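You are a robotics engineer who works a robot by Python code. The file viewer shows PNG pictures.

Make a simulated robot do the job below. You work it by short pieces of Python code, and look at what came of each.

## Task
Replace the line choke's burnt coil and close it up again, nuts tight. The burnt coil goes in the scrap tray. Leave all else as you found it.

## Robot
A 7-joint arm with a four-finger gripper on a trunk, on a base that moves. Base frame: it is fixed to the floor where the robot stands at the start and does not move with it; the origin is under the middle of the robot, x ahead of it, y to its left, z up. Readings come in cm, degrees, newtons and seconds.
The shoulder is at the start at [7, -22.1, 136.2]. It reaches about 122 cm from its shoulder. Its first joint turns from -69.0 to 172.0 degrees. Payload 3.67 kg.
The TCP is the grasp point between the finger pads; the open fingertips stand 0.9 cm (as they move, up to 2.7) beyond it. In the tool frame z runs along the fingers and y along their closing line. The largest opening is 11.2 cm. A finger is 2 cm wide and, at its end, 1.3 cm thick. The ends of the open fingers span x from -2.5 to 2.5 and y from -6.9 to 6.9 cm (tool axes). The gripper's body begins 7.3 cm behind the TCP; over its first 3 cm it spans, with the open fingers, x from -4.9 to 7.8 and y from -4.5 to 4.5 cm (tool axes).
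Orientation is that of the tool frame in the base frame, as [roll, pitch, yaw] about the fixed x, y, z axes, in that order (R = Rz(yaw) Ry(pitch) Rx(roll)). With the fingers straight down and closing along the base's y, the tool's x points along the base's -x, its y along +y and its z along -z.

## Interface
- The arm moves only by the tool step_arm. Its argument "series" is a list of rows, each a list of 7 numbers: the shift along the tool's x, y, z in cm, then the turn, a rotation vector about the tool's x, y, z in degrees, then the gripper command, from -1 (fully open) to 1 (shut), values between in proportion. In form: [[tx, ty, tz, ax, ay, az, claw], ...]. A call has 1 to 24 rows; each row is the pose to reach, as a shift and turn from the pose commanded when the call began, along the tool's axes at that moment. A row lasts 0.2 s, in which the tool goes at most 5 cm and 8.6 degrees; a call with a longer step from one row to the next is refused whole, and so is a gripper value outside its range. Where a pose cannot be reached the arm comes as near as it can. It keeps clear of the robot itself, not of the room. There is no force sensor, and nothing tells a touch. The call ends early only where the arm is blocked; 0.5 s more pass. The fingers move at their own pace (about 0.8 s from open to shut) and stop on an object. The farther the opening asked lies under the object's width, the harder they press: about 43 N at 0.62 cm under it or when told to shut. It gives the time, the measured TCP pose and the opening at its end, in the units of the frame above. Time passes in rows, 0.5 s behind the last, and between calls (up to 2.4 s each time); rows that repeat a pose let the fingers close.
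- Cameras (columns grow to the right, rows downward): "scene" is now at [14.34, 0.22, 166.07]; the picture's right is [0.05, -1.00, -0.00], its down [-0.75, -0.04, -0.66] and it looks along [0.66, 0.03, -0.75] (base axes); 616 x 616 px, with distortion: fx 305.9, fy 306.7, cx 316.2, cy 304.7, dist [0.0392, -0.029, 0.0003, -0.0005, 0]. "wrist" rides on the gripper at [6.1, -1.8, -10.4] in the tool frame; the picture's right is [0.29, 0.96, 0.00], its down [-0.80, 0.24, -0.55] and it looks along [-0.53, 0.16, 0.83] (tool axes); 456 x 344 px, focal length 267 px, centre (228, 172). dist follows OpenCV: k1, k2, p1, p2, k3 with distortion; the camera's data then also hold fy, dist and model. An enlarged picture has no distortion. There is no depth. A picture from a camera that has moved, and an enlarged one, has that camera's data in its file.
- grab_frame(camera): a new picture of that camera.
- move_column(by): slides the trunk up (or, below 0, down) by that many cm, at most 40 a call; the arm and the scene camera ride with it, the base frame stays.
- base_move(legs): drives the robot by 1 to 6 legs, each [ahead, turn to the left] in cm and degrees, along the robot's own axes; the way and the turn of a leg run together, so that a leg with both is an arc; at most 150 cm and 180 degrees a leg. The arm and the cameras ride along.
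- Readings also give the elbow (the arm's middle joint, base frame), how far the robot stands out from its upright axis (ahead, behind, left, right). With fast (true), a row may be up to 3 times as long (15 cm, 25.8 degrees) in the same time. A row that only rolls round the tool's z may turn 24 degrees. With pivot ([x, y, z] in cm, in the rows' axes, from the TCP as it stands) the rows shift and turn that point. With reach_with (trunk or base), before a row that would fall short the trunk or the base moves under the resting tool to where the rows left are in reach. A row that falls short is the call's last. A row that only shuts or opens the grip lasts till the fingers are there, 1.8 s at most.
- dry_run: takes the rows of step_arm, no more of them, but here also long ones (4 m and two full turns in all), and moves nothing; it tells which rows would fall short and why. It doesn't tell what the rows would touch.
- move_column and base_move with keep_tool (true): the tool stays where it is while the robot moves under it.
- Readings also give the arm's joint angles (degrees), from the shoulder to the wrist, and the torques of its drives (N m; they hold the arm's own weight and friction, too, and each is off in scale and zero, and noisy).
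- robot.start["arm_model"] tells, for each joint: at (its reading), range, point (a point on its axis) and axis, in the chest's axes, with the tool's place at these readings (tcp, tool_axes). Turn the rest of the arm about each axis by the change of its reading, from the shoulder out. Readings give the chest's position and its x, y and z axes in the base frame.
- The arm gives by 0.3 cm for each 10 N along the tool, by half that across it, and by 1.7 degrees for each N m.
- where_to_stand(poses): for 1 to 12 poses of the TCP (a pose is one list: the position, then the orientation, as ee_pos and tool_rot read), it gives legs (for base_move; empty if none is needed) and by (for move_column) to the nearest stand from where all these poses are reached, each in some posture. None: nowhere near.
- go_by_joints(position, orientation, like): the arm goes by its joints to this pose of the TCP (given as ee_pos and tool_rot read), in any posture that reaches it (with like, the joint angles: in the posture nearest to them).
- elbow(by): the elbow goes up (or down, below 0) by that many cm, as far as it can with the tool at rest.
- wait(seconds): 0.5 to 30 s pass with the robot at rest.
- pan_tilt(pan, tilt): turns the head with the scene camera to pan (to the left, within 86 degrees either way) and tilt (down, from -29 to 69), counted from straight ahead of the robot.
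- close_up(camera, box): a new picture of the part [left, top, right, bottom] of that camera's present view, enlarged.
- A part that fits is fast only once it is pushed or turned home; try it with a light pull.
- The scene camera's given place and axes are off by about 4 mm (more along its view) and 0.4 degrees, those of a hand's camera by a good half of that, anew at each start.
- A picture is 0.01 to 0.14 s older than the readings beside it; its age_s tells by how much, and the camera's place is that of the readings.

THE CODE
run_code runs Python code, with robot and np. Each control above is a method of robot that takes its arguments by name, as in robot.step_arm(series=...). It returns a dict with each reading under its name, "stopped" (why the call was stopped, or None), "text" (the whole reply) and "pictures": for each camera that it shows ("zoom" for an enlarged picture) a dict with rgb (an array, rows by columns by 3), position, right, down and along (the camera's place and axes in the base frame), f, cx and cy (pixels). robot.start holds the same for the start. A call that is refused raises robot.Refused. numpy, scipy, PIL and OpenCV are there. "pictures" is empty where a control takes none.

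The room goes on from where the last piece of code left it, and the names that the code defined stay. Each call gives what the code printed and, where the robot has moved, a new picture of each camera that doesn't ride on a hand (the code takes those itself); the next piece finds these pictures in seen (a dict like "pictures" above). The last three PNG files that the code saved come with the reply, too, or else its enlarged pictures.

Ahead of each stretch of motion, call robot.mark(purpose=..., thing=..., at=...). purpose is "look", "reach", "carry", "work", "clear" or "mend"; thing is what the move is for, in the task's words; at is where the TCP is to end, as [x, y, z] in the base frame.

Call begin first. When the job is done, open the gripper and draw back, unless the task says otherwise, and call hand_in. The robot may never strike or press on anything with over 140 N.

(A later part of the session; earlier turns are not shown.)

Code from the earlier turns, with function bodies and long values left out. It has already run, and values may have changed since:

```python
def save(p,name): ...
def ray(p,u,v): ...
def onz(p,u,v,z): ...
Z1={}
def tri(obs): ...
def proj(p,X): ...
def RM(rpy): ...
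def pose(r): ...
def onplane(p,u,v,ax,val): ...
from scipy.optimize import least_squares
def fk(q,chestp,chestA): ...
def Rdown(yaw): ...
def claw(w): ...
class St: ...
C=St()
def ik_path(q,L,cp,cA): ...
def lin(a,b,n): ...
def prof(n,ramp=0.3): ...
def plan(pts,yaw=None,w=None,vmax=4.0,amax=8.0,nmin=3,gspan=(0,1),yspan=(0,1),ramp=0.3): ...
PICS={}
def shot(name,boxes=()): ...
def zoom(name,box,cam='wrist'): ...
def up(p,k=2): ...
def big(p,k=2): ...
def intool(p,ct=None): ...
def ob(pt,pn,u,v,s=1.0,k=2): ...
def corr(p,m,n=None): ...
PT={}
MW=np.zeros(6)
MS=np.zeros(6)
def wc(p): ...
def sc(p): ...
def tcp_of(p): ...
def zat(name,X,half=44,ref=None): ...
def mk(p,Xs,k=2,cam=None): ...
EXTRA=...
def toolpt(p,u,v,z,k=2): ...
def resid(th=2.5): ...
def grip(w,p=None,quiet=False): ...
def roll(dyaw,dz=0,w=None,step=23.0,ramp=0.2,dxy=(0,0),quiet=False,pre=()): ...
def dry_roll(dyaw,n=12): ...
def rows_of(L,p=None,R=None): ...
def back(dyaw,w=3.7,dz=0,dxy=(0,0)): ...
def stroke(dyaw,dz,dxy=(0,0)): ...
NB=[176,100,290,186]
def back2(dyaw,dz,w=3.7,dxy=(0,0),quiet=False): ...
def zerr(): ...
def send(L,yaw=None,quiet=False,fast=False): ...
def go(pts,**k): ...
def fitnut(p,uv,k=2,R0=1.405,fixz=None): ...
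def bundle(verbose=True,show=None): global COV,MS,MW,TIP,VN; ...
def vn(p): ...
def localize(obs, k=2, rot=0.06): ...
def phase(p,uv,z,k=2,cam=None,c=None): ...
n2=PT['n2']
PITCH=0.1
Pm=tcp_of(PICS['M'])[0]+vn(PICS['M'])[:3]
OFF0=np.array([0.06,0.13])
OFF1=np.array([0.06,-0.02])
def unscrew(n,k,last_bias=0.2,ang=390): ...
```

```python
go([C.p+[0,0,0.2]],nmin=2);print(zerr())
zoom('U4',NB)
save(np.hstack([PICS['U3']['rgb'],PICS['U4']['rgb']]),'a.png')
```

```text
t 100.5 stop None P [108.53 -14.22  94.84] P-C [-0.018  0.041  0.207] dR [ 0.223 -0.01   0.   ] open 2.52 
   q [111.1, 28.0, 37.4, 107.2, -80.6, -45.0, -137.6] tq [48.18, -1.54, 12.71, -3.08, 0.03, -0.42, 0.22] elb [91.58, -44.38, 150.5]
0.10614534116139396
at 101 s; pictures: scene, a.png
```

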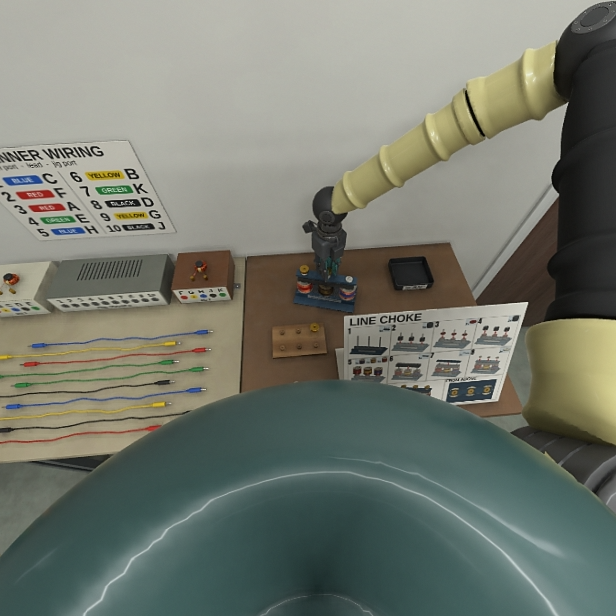

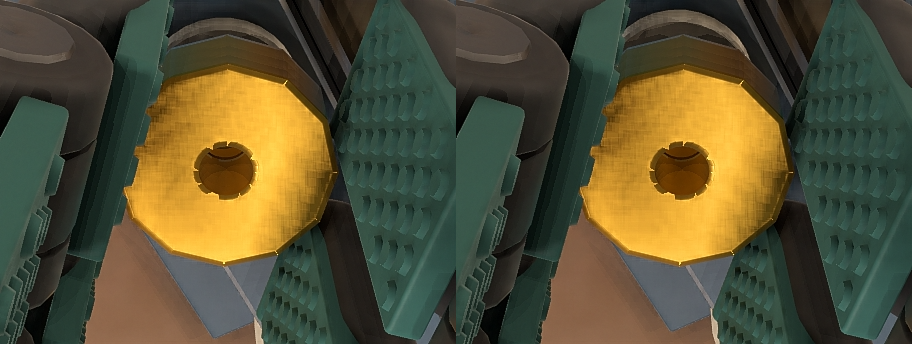

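```python
def nutz(p,u,v,k=1):
    o,d=ray(corr(intool(p),MW),u/k,v/k); t=-(o[:2]@d[:2])/(d[:2]@d[:2]); return o+t*d
X=nutz(PICS['U4'],682-456,171);print(X);NZ=X[2]
b=PT['pB2']+[0.12,0,0];zs=PT['qB2'][2]+1.55+NZ
robot.mark(purpose='carry',thing='middle nut',at=[b[0],b[1],zs])
go([C.p+[0,0,2.2],(104,-10,97.3),(97,-4.3,93),(b[0],b[1],88),(b[0],b[1],zs+0.9)],yaw=90,amax=20,yspan=(0.12,0.8),vmax=3,ramp=0.2)
p=shot('O');print(tcp_of(p)[0])
save(mk(zat('O_1',PT['pB1'],half=38,ref='O'),[PT['pB1']]),'a.png')
save(mk(zat('O_2',PT['pF2'],half=38,ref='O'),[PT['pF2']]),'b.png')
save(up(p),'c.png')
```

```text
[-0.005 -0.017  1.508]
t 103.8 stop None P [100.46  -7.21  96.05] P-C [ 0.02  -0.141 -0.039] dR [-0.     0.     0.218] open 2.52 
   q [123.9, 3.8, 20.9, 116.9, -65.3, -21.3, 33.0] tq [44.9, 3.14, 5.99, -3.77, 0.09, -0.13, 0.26] elb [91.52, -24.27, 162.23]
t 106.8 stop None P [95.83 -3.19 86.11] P-C [-0.029  0.062  0.072] dR [ 0.001 -0.2    0.3  ] open 2.52 
   q [118.3, -18.6, 9.7, 115.7, -0.9, -0.7, 111.6] tq [43.82, 8.44, -0.11, -1.27, 0.0, -0.13, 0.18] elb [91.49, -4.86, 156.16]
[95.81  -3.366 86.142]
at 107 s; pictures: scene, a.png, b.png, c.png
```

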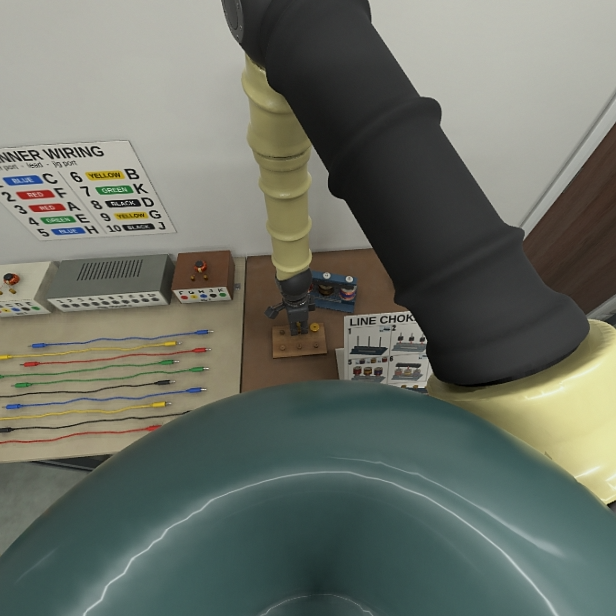

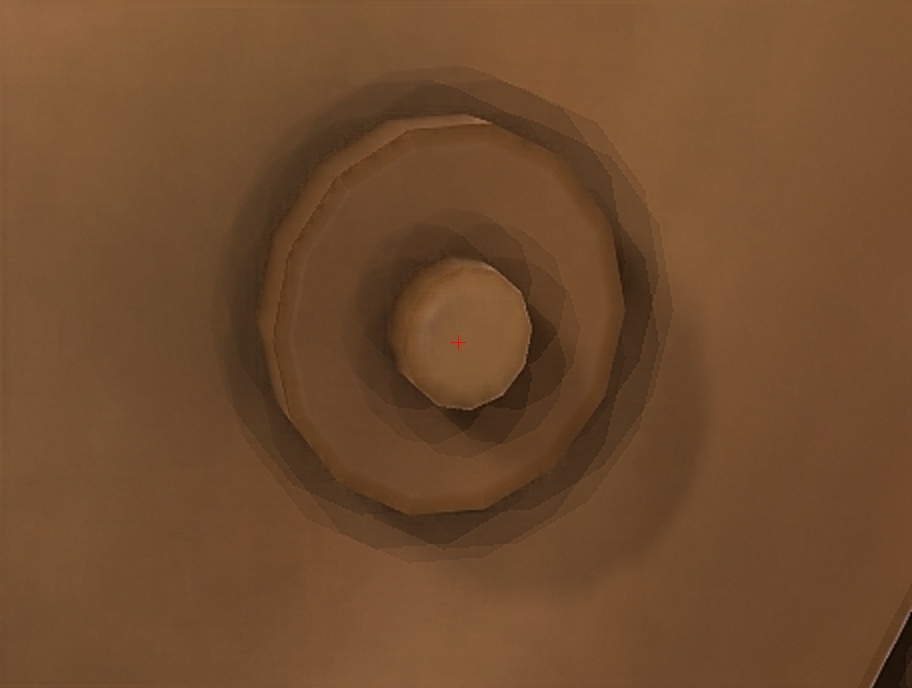

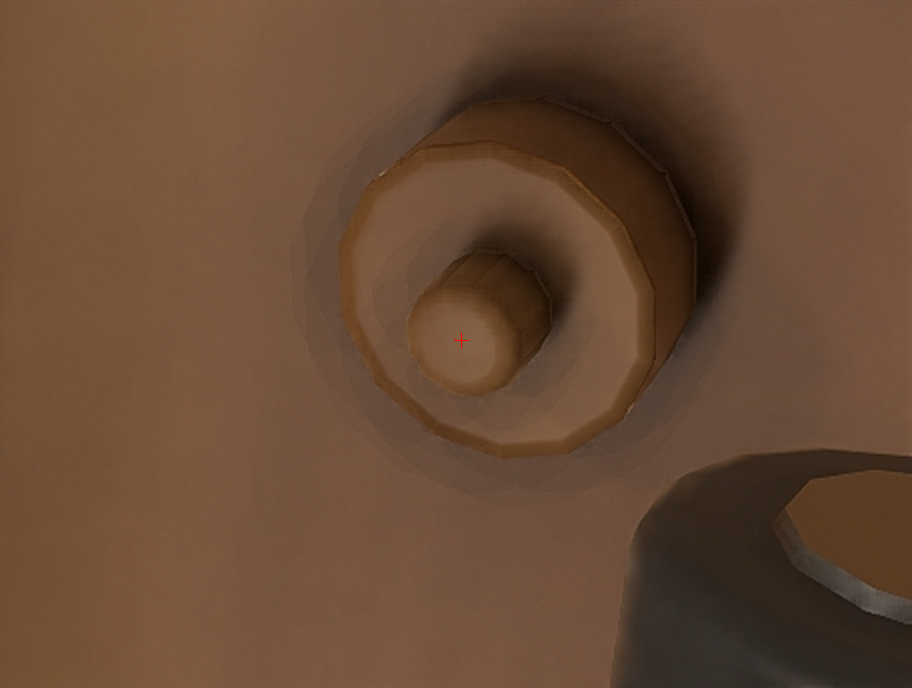

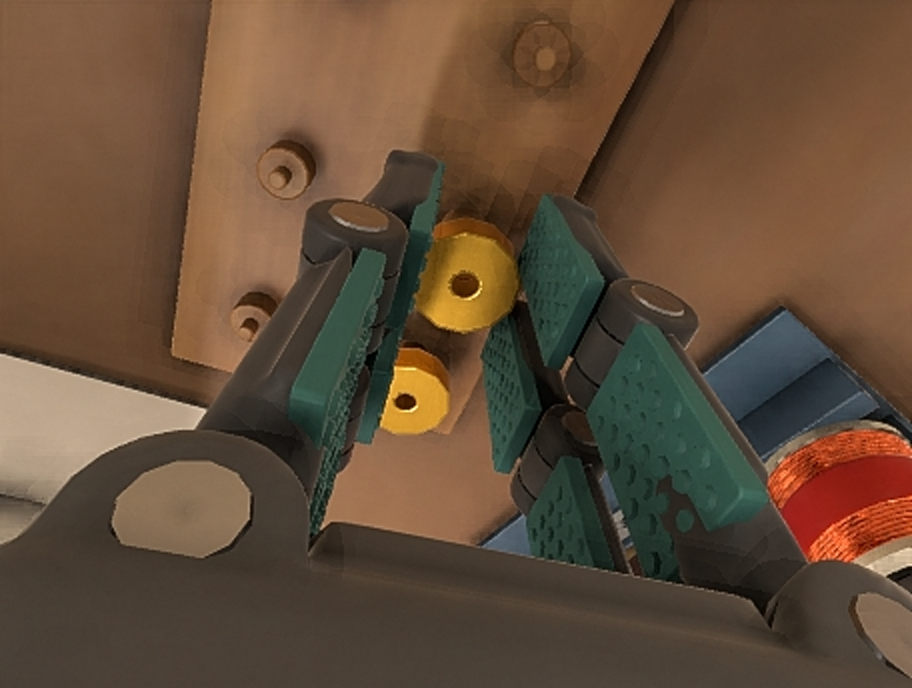

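```python
dz=PT['qB2'][2]-PT['pB2'][2]
P,R,n=localize([('pB1','O_1',470,338),(PT['pB1']+[0,0,dz],'O_1',449,319),('pF2','O_2',463,341),(PT['pF2']+[0,0,dz],'O_2',497,300)])
miss=PT['pB2']-(P+R@[0,0,NZ+1.55]);print(miss)
d=np.array([miss[0],miss[1],0]);zdown=PT['qB2'][2]-(P[2]-NZ-1.55)
go([C.p+d+[0,0,-0.15],C.p+d+[0,0,zdown]],vmax=0.4);print(zerr())
save(big(zoom('O_n',NB)),'a.png')
```

```text
loc [-0.021 -0.034 -0.085 -0.004 -0.003 -0.008] max res 1.2190458209888964 P [95.789 -3.4   86.057] P-C [-0.071 -0.148  0.019]
[-0.058  0.152 -0.327]
t 108.0 stop None P [95.77 -3.14 85.22] P-C [-0.031 -0.039  0.101] dR [ 0.101 -0.2    0.3  ] open 2.52 
   q [117.2, -19.0, 9.5, 115.1, -0.6, -0.3, 111.5] tq [43.77, 7.78, -0.54, -1.14, 0.12, 0.01, 0.23] elb [91.77, -4.63, 155.43]
0.0710308894008449
at 108 s; pictures: scene, a.png
```

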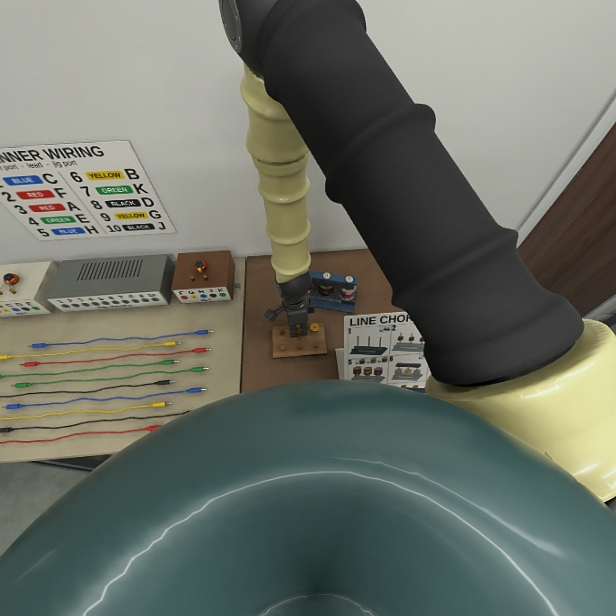

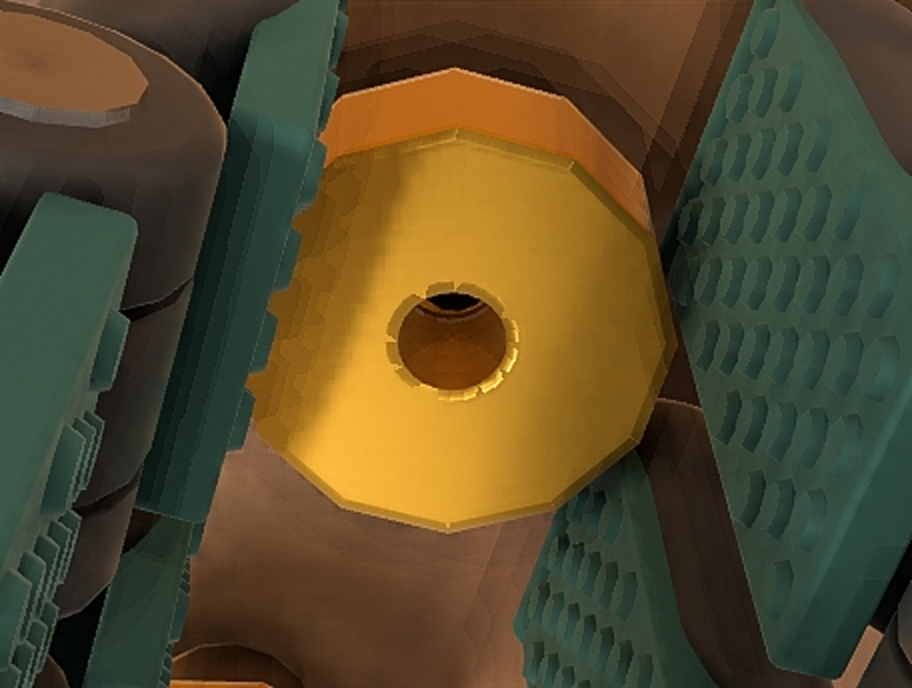

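```python
robot.mark(purpose='clear',thing='middle nut',at=[95.8,-3.1,87.5])
grip(3.9,quiet=True)
n1=PT['n1'];t=n1[:2]+[0.1,0.15]
robot.mark(purpose='reach',thing='left nut',at=[n1[0],n1[1],93.8])
path=[C.p+[0,0,2.0],(99.5,-4,95),(108,-7,98.3),(*t,96.3),(*t,93.8)]
L,Y=plan(path,yaw=9,yspan=(0.12,0.8),vmax=3.2,amax=8.4,ramp=0.25);print(len(L),robot.dry_run(series=rows_of(L))['text'])
go(path,yaw=9,yspan=(0.12,0.8),vmax=3.2,amax=8.4,ramp=0.25)
p=shot('P');print(tcp_of(p)[0],C.r["joints allow a turn about the tool's z of"])
save(mk(zoom('P_n',NB),[n1]),'a.png');save(up(p),'b.png')
```

```text
18 every row is in reach
t 112.8 stop None P [111.11  -7.67  93.95] P-C [ 0.022 -0.1    0.15 ] dR [ 0.  -0.   0.2] open 3.92 
   q [122.3, -19.2, -0.8, 101.5, 29.7, -22.0, 159.0] tq [47.72, 7.96, -4.31, -6.7, 0.06, -0.07, 0.24] elb [90.29, -5.21, 159.22]
[110.96   -7.683  93.827] [10.0, -360.0]
at 113 s; pictures: scene, a.png, b.png
```

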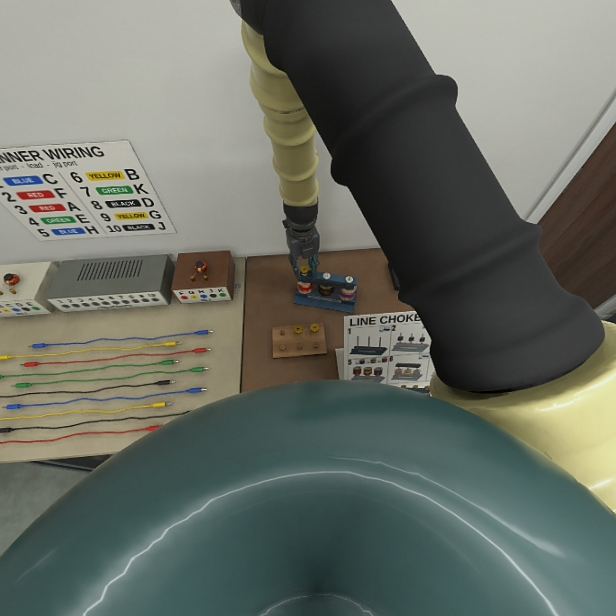

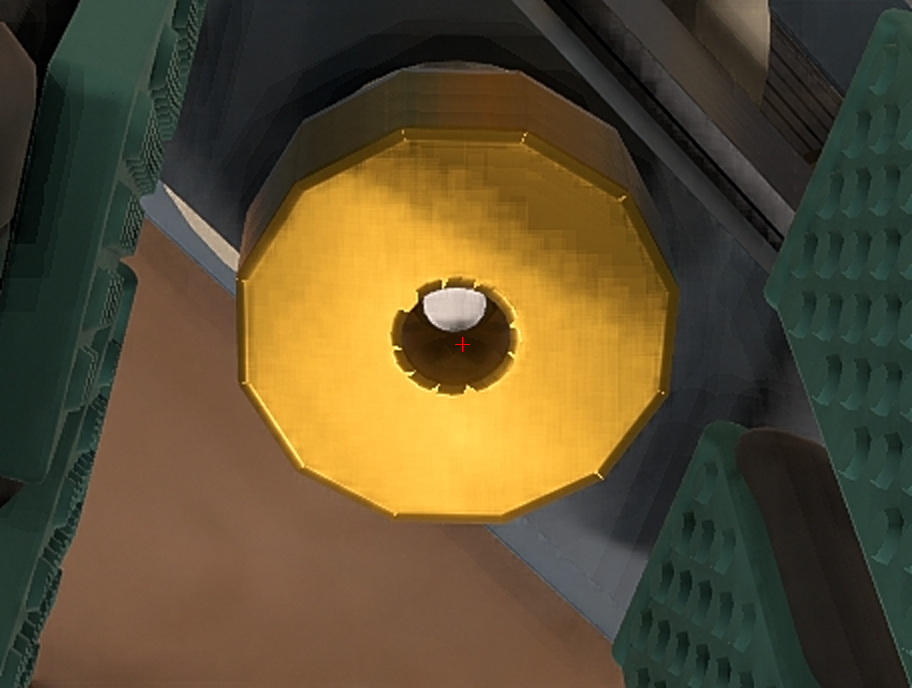

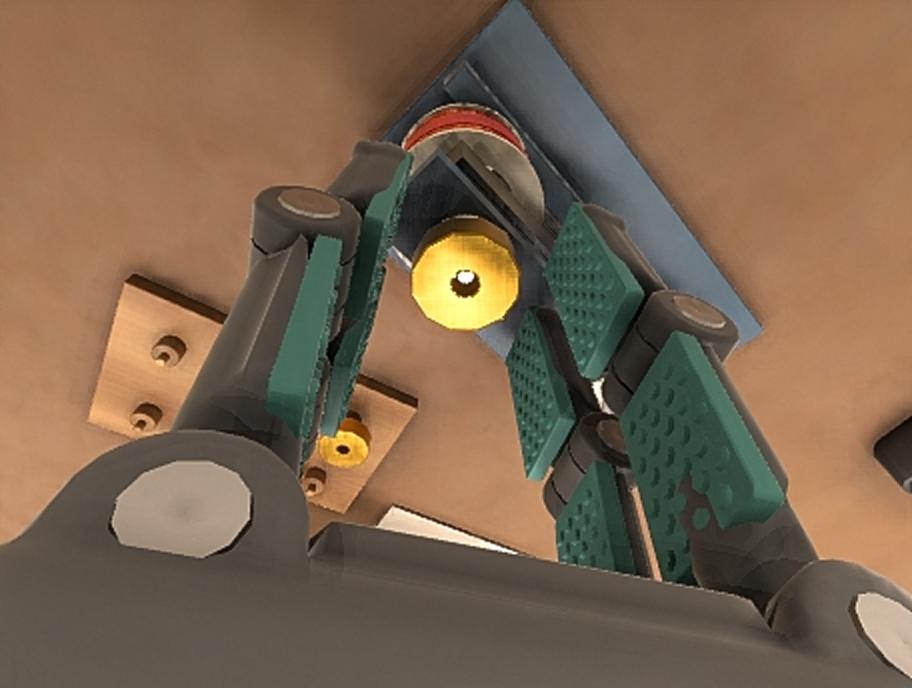

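```python
print(fitnut(PICS['P_n'],[(402,129),(527,131),(628,196),(679,294),(669,396),(603,478),(504,521),(394,518),(297,469),(240,383),(237,279),(296,186)]))
robot.mark(purpose='work',thing='left nut',at=[n1[0],n1[1],94.4])
unscrew(n1,4,last_bias=0.28)
save(np.vstack([np.hstack([PICS['U0']['rgb'],PICS['U1']['rgb']]),np.hstack([PICS['U2']['rgb'],PICS['U3']['rgb']])]),'a.png')
save(mk(zoom('N_s',[280,230,383,333],'scene'),[PT[k] for k in('n1','s2','s3','baseFL','baseFR')],1,sc),'b.png')
```

```text
(array([-0.025,  0.018,  1.624,  0.16 ]), np.float64(1.6096295844807003))
t 117.7 stop None P [110.99  -7.71  93.89] P-C [-0.098  0.01  -0.018] dR [ 0.204 -0.092  0.4  ] open 2.53 
   q [106.0, 23.7, 44.1, 101.7, -80.8, -49.1, -150.9] tq [50.4, 2.7, 11.8, -4.75, -0.48, -1.1, 0.2] elb [94.25, -40.53, 147.01]
zerr 0.0288471917826314 nut z in tool None
t 127.0 stop None P [110.93  -7.59  94.12] P-C [-0.158  0.13   0.103] dR [-0.   0.   0.4] open 2.57 
   q [105.9, 23.9, 44.5, 101.7, -80.9, -49.6, -150.9] tq [52.35, 2.65, 13.4, -4.94, -0.54, -0.83, 0.23] elb [93.8, -40.7, 146.73]
zerr 0.06774745314118036 nut z in tool None
t 136.3 stop None P [110.98  -7.78  94.31] P-C [-0.108 -0.06   0.185] dR [ 0.204 -0.091  0.6  ] open 2.51 
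   q [105.6, 24.3, 45.1, 101.7, -81.3, -50.0, -151.0] tq [50.42, 1.52, 12.25, -4.5, -0.51, -1.06, 0.21] elb [94.17, -41.35, 146.35]
zerr 0.1815070781307213 nut z in tool None
t 145.8 stop None P [111.1   -7.74  94.67] P-C [ 0.012 -0.02   0.157] dR [0.078 0.063 0.2  ] open 2.5 
   q [105.6, 24.7, 45.8, 101.8, -81.1, -51.0, -150.8] tq [50.64, 0.75, 14.16, -3.42, -0.25, -0.52, 0.24] elb [94.03, -41.45, 146.57]
zerr 0.05042482658562619 nut z in tool None
at 146 s; pictures: scene, a.png, b.png
```

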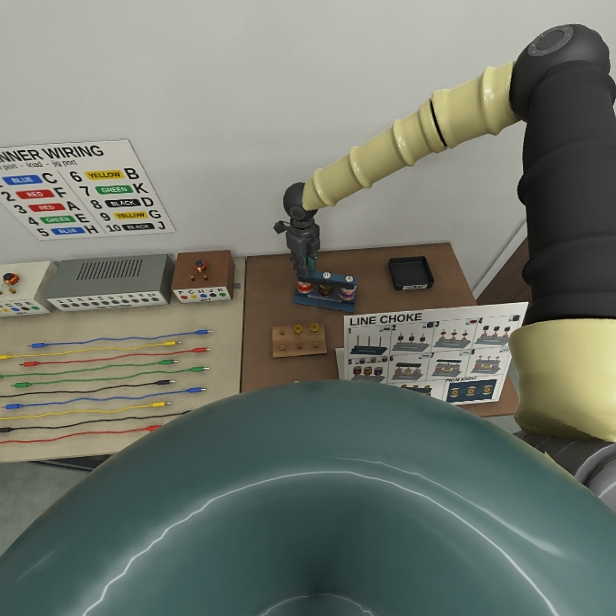

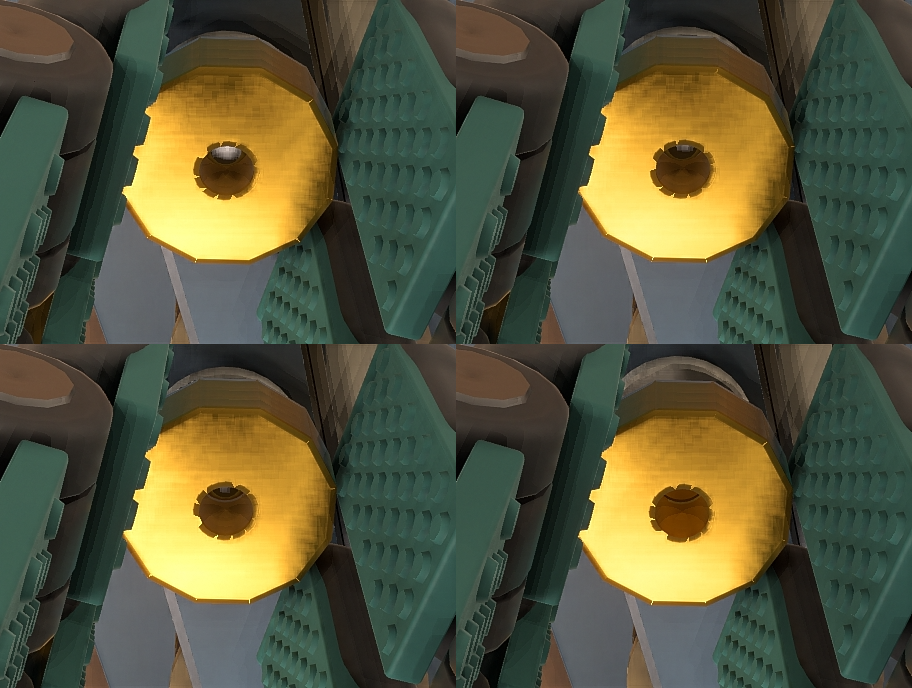

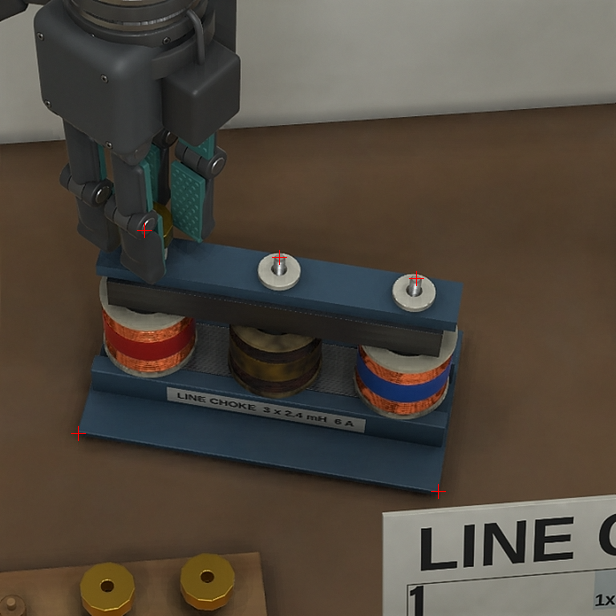

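```python
X=nutz(PICS['U3'],682-456,513-344);print(X);NZ=X[2]
b=PT['pB1']+[0.08,0.1,0];zs=PT['qB2'][2]+1.55+NZ
robot.mark(purpose='carry',thing='left nut',at=[b[0],b[1],zs])
path=[C.p+[0,0,2.2],(105.5,-4,97),(97.5,1,92),(b[0],b[1],88),(b[0],b[1],zs+0.9)]
kw=dict(yaw=90,amax=22.5,yspan=(0.12,0.88),vmax=3,ramp=0.2)
L,Y=plan(path,**kw);print(len(L));assert len(L)<=24
go(path,**kw)
p=shot('Q');print(tcp_of(p)[0])
save(mk(zat('Q_1',PT['pF1'],half=38,ref='Q'),[PT['pF1']]),'a.png')
save(mk(zat('Q_2',PT['pF2'],half=38,ref='Q'),[PT['pF2']]),'b.png')
save(up(p),'c.png')
```

```text
[-0.005 -0.016  1.562]
22
t 150.5 stop None P [96.19  1.75 86.3 ] P-C [-0.038 -0.066  0.208] dR [-0.   0.1  0.1] open 2.5 
   q [119.0, -23.2, 11.8, 112.7, 6.2, -3.7, 109.5] tq [42.66, 9.9, -0.62, -2.34, -0.04, 0.01, 0.18] elb [89.48, -0.77, 156.24]
[96.059  1.67  86.228]
at 150 s; pictures: scene, a.png, b.png, c.png
```

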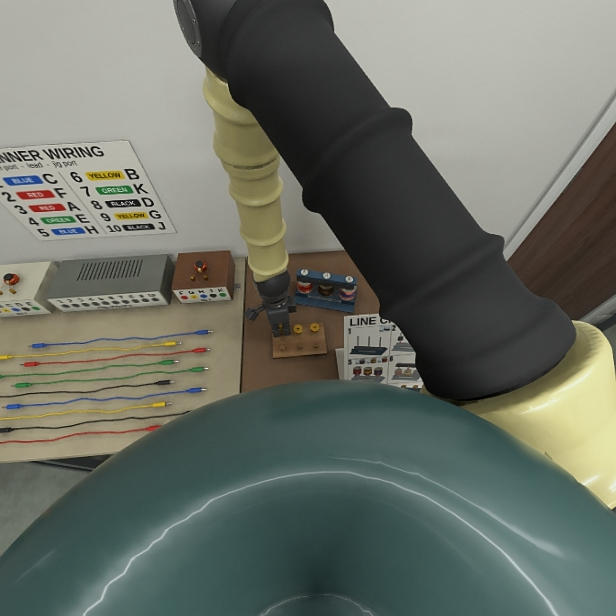

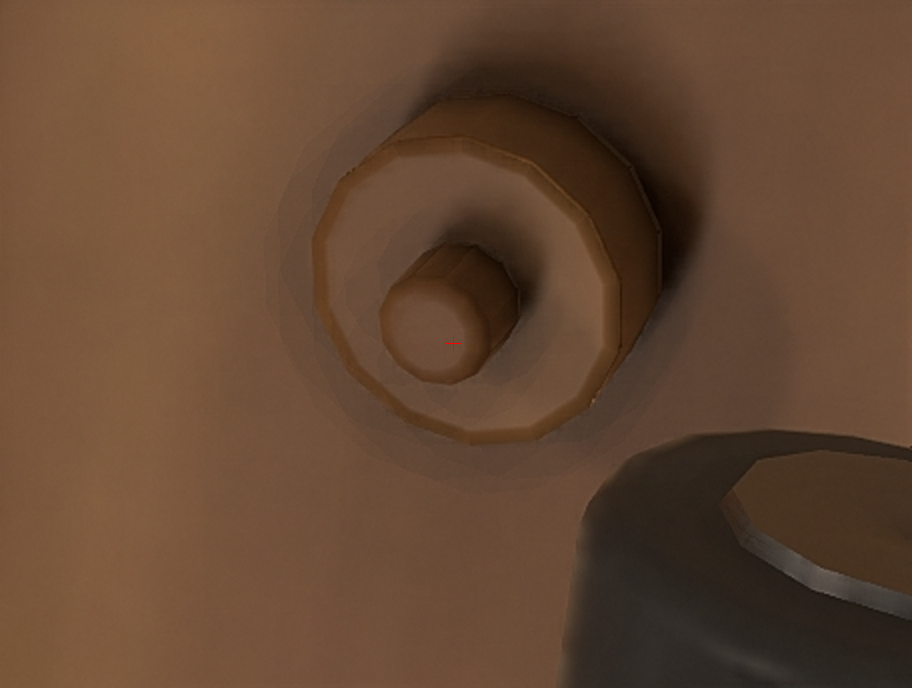

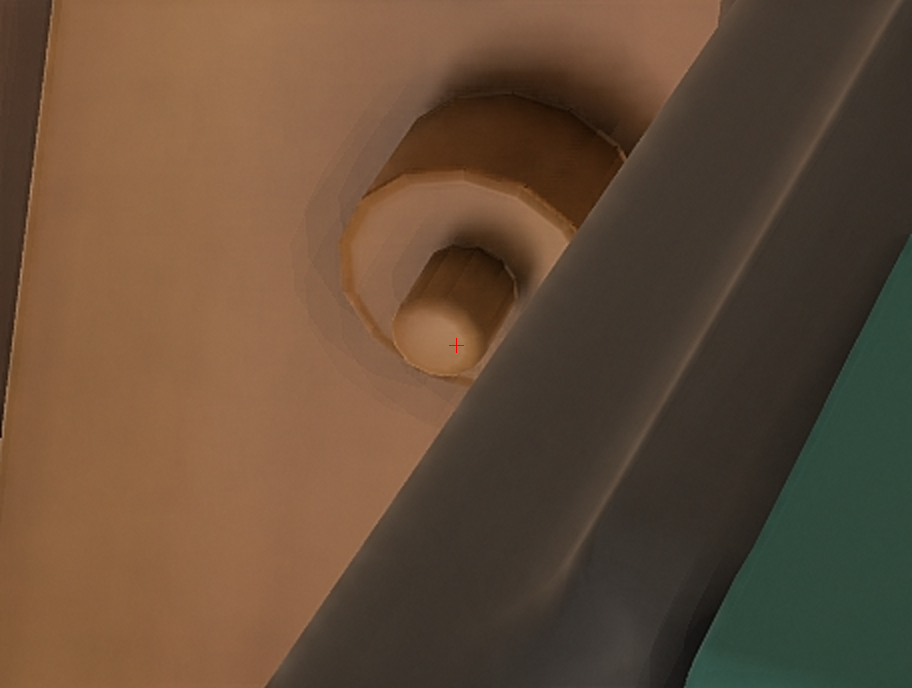

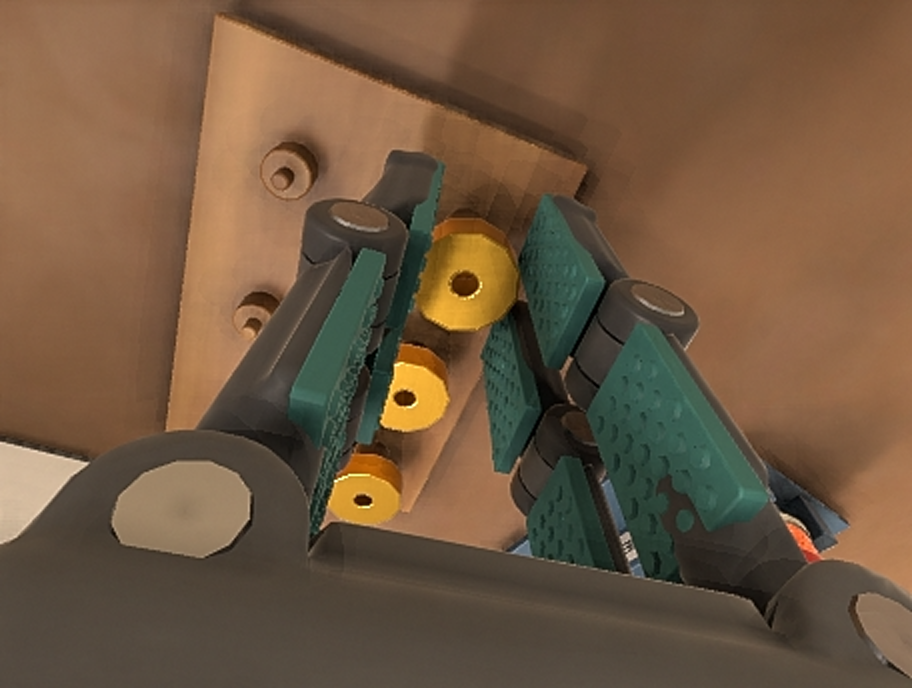

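```python
P,R,n=localize([('pF1','Q_1',435,330),(PT['pF1']+[0,0,dz],'Q_1',467,290),('pF2','Q_2',437,339)])
miss=PT['pB1']-(P+R@[0,0,NZ+1.55]);print(miss)
d=np.array([miss[0],miss[1],0]);zdown=PT['qB2'][2]-(P[2]-NZ-1.55)
assert np.abs(d).max()<0.2
go([C.p+d+[0,0,-0.15],C.p+d+[0,0,zdown]],vmax=0.4);print(zerr())
save(big(zoom('O_n',NB)),'a.png')
save(zoom('Q_s',[285,255,365,335],'scene'),'b.png')
```

```text
loc [ 0.077 -0.053 -0.047  0.001 -0.019  0.012] max res 1.1013078522031619 P [96.14   1.618 86.183] P-C [-0.087 -0.198  0.09 ]
[-0.003  0.104 -0.384]
t 151.6 stop None P [96.18  2.02 85.18] P-C [-0.045  0.1    0.078] dR [0.  0.  0.2] open 2.5 
   q [117.8, -23.6, 11.5, 112.0, 6.4, -3.2, 109.5] tq [43.44, 9.68, -0.29, -1.89, 0.1, -0.04, 0.24] elb [90.04, -0.74, 155.13]
0.03812438991359102
at 152 s; pictures: scene, a.png, b.png
```

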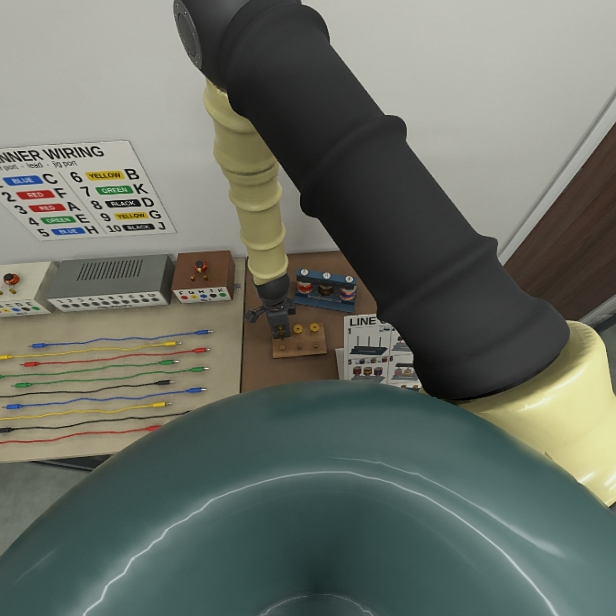

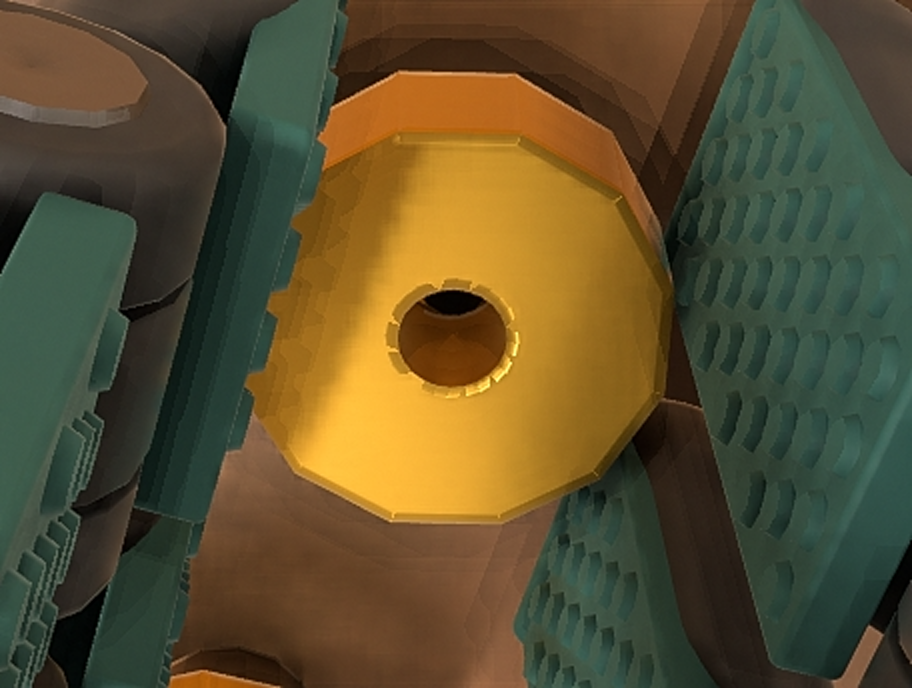

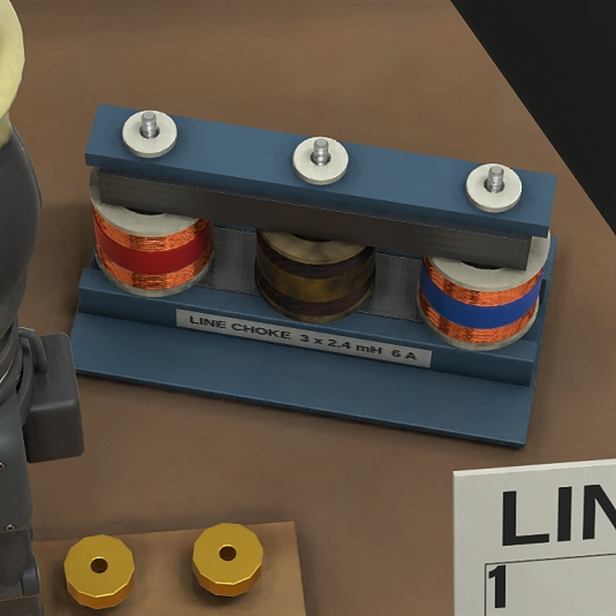

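```python
def vnp(p):
    cam='s' if p['position'][2]>140 else 'w'
    k=cam+str(np.round(p['position'],2))+str(np.round(p['along'],3))
    return corr(p,MW if cam=='w' else MS,VN.get(k))
Uax=(PT['n1']-PT['n3']);Uax[2]=0;Uax/=np.linalg.norm(Uax);Nax=np.array([Uax[1],-Uax[0],0]) # N points to the back
CEN=(PT['n1']+PT['n2']+PT['n3'])/3;CEN[2]=0
print(Uax,Nax,np.degrees(np.arctan2(Uax[1],Uax[0])),CEN)
def loc(X): return np.array([(X-CEN)@Uax,(X-CEN)@Nax,X[2]])
def glob(u,n,z): return CEN+u*Uax+n*Nax+np.array([0,0,z])
for k in('barBL','barBR','barFL','barFR','baseBR','baseFR','n1','n2','n3'): print(k,loc(PT[k]))
YO=[(PICS['M_c'],2,1,1,0,281,157),(PICS['M_c'],2,1,1,1,393,137),(PICS['B_n3'],2,-1,1,0,829,213),(PICS['A_n3'],2,-1,-1,0,173,207),(PICS['A_n3'],2,-1,-1,1,177,160),(PICS['C_n3'],2,-1,1,0,778,27),
    (Z1['ch2'],1,1,-1,0,71,187),(Z1['ch2'],1,1,-1,1,72,221),(Z1['ch2'],1,-1,-1,0,537,260),(Z1['ch2'],1,-1,-1,1,532,293)]
def res(x): return np.concatenate([proj(vnp(p),glob(a*x[0]+x[4],b*x[1]+x[5],x[2+c]))-[u/k,v/k] for p,k,a,b,c,u,v in YO])
s=least_squares(res,[8.7,1.5,89.9,88.3,0,0]);print(s.x,s.fun)
def vert(p,u,v,X,k=2):
    o,d=ray(vnp(p),u/k,v/k);t=((X-o)[:2]@d[:2])/(d[:2]@d[:2]);return o+t*d
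print('bar bottom',vert(PICS['M_c'],190,166,PT['barBL']),vert(PICS['C_n3'],842,88,PT['barBR']))
```

```text
[0.358 0.934 0.   ] [ 0.934 -0.358  0.   ] 69.037949773947 [108.49 -14.24   0.  ]
barBL [ 9.375  1.276 90.474]
barBR [-9.364  1.282 90.468]
barFL [ 9.381 -1.328 90.463]
barFR [-9.376 -1.298 90.461]
baseBR [-9.922  5.429 80.895]
baseFR [-9.918 -5.436 80.943]
n1 [ 6.983  0.001 92.376]
n2 [-0.001 -0.001 92.375]
n3 [-6.982  0.001 92.367]
[ 8.727  1.604 89.825 87.787 -0.015  0.004] [-0.094  0.749 -1.203  0.06   2.006 -0.177  0.481  0.973  1.018 -0.204 -0.055  0.718 -0.198  1.854  2.074  0.845 -0.646  1.107 -0.739  0.465]
bar bottom [113.027  -5.943  89.665] [106.338 -23.444  89.678]
at 152 s; pictures: none, as the robot has not moved
```

```python
robot.mark(purpose='clear',thing='left nut',at=[96.2,1.9,87.5])
grip(3.9,quiet=True)
robot.mark(purpose='reach',thing='yoke with clamp bar and washers',at=[108.5,-14.2,90.65])
t=CEN[:2]+[0.08,0.12]
path=[C.p+[0,0,2.2],(99,-1,95),(106,-11,98.2),(*t,95.2)]
go(path,yaw=69.04,w=5.0,gspan=(0.2,0.8),yspan=(0.12,0.9),vmax=3.2,ramp=0.25)
p=shot('R');print(tcp_of(p)[0])
S=[glob(u,0,91.87) for u in(6.983,0,-6.983)]
save(mk(p,S),'a.png')
save(mk(zat('R_2',glob(0,0,91),half=50,ref='R'),[S[1],glob(0,0,90.85)]),'b.png')
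save(mk(zat('R_1',glob(6.98,0,91),half=50,ref='R'),[S[0],glob(6.983,0,90.85)]),'c.png')
```

```text
t 155.9 stop None P [108.41 -13.98  95.26] P-C [-0.16  0.14  0.06] dR [-0.022  0.223  0.06 ] open 4.99 
   q [124.3, -5.6, 4.5, 107.3, -1.7, -17.0, 119.6] tq [48.25, 3.38, -0.28, -5.99, 0.13, 0.0, 0.18] elb [91.91, -16.71, 162.5]
[108.403 -14.118  95.26 ]
at 156 s; pictures: scene, a.png, b.png, c.png
```

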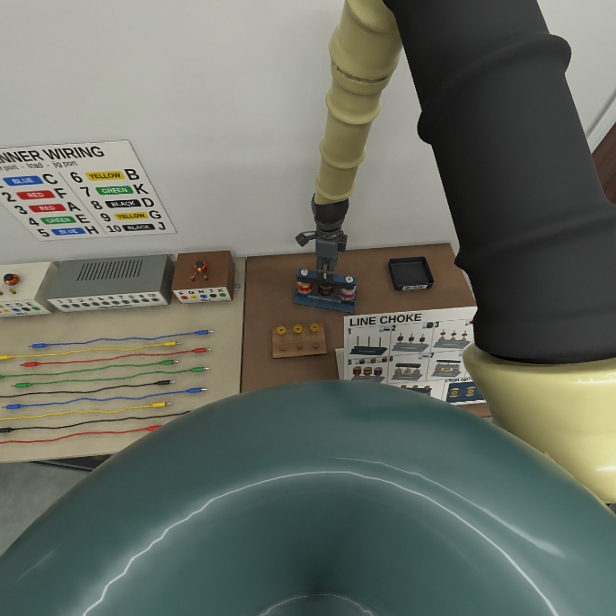

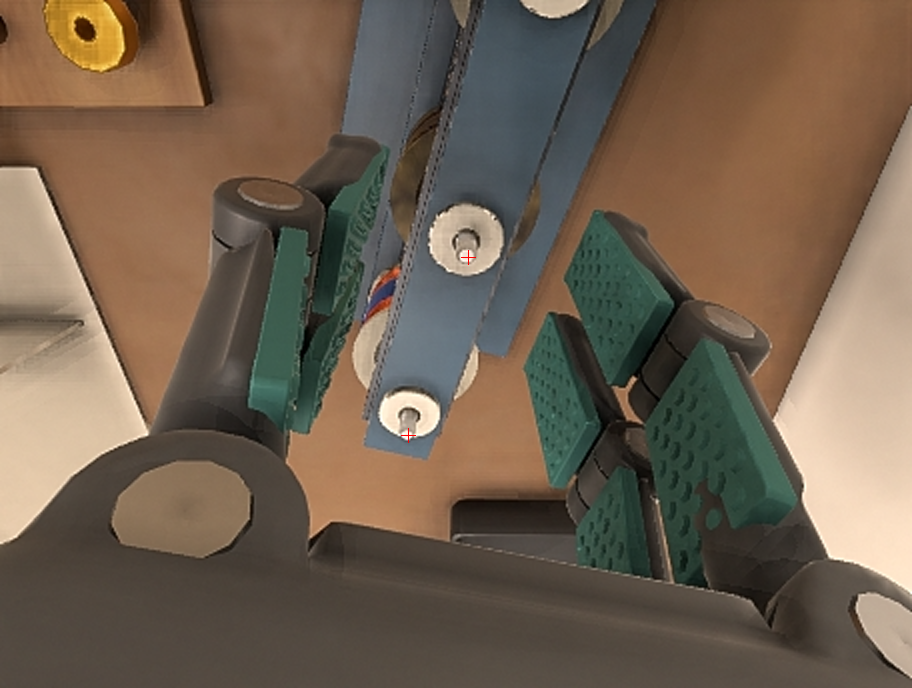

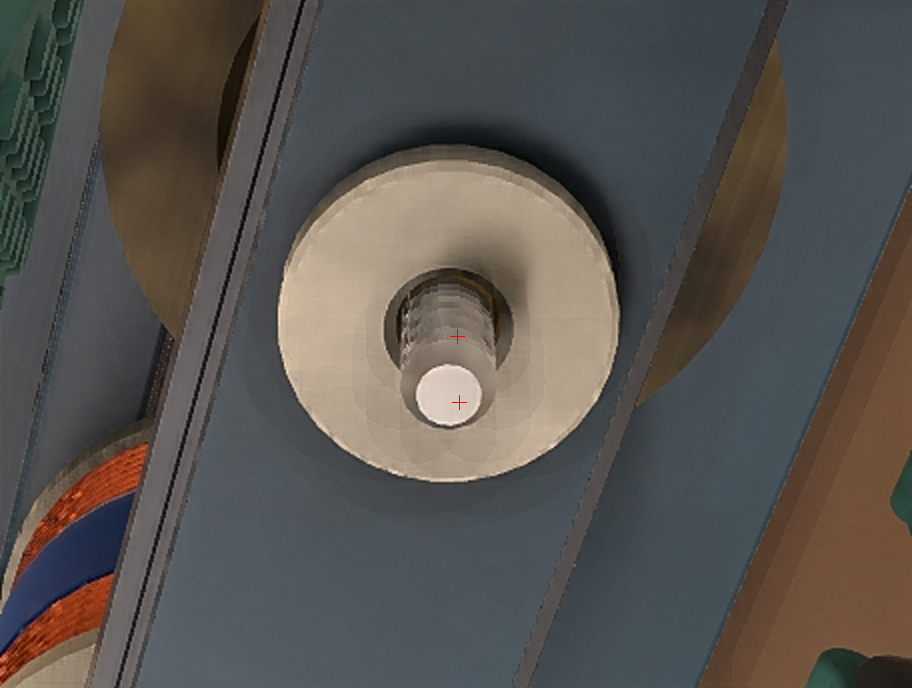

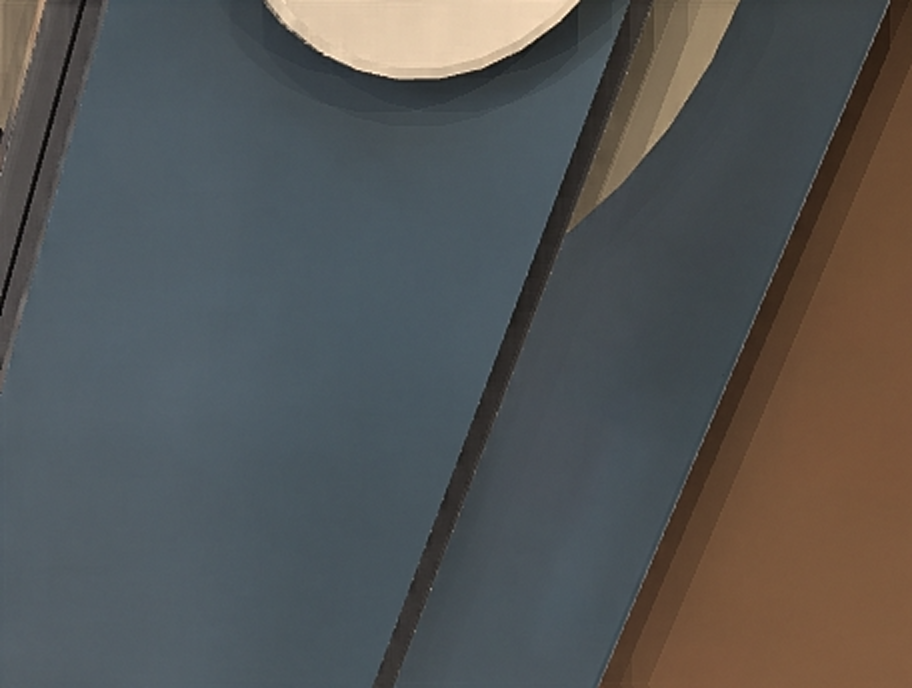

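```python
save(mk(zat('R_3',glob(-6.98,0,91),half=38,ref='R'),[S[2],glob(-6.983,0,90.8)]),'a.png')
```

```text
at 156 s; pictures: a.png
```

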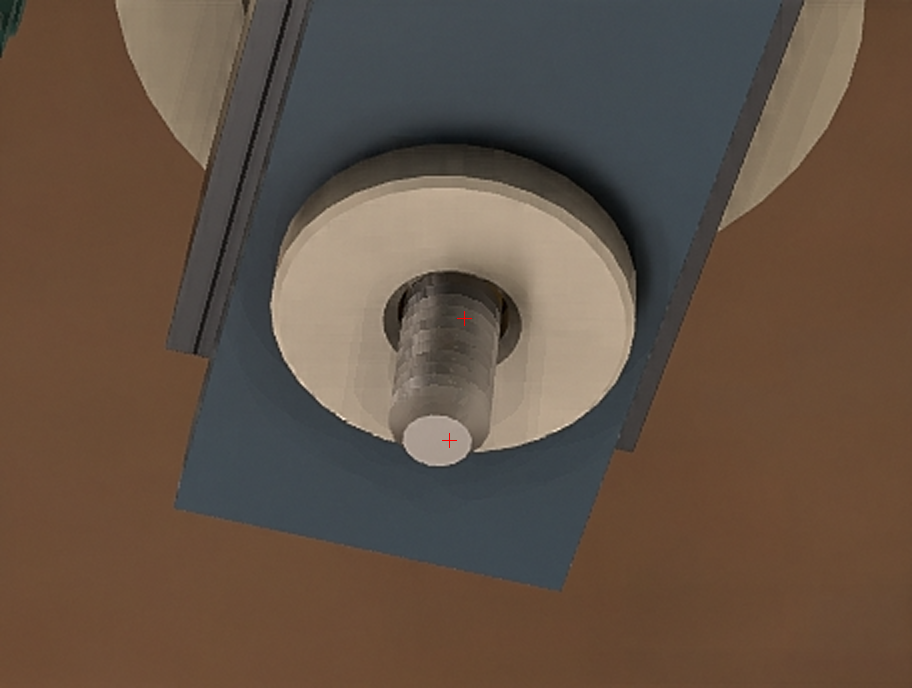

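```python
P,R,n=localize([(S[1],'R_2',448.5,395),(S[2],'R_3',437,440)])
q=corr(PICS['R_3'],MW,n)
print('bar corners',loc(onz(q,175/2,508/2,90.47)),loc(onz(q,562/2,591/2,90.47)),'yoke',loc(onz(q,167/2,349/2,89.67)),loc(onz(q,634/2,451/2,89.67)))
print('washer3',loc(onz(q,452/2,319/2,90.8)),'washer2',loc(onz(corr(PICS['R_2'],MW,n),449/2,326/2,90.8)))
print('yaw',np.degrees(np.arctan2(R[1,0],R[0,0])))
off=C.p-P;off[2]=0;print(off)
go([glob(0,0,90.6)+off],vmax=1.6)
p=shot('S');print(tcp_of(p)[0])
save(mk(zat('S_2',glob(0,0,91),half=50,ref='S'),[S[1]]),'a.png')
save(mk(zat('S_3',glob(-6.98,0,91),half=50,ref='S'),[S[2]]),'b.png')
save(zoom('S_s',[290,245,360,315],'scene'),'c.png')
```

```text
loc [ 0.059 -0.068 -0.046  0.004 -0.015  0.   ] max res 0.9695314023565863 P [108.464 -14.185  95.213] P-C [-0.105 -0.065  0.013]
bar corners [-9.387 -1.283 90.47 ] [-9.38   1.311 90.47 ] yoke [-8.793 -1.577 89.67 ] [-8.77   1.606 89.67 ]
washer3 [-7.007  0.006 90.8  ] washer2 [ 0.013  0.006 90.8  ]
yaw 69.15378637282132
[0.105 0.065 0.   ]
t 157.0 stop None P [108.49 -14.14  90.6 ] P-C [-0.105  0.035  0.   ] dR [-0.022  0.223  0.06 ] open 4.99 
   q [119.5, -6.1, 3.8, 105.1, -1.0, -14.4, 118.9] tq [49.26, 3.97, -0.24, -5.01, -0.02, 0.02, 0.19] elb [93.53, -16.5, 158.56]
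[108.4   -14.167  90.594]
at 157 s; pictures: scene, a.png, b.png, c.png
```

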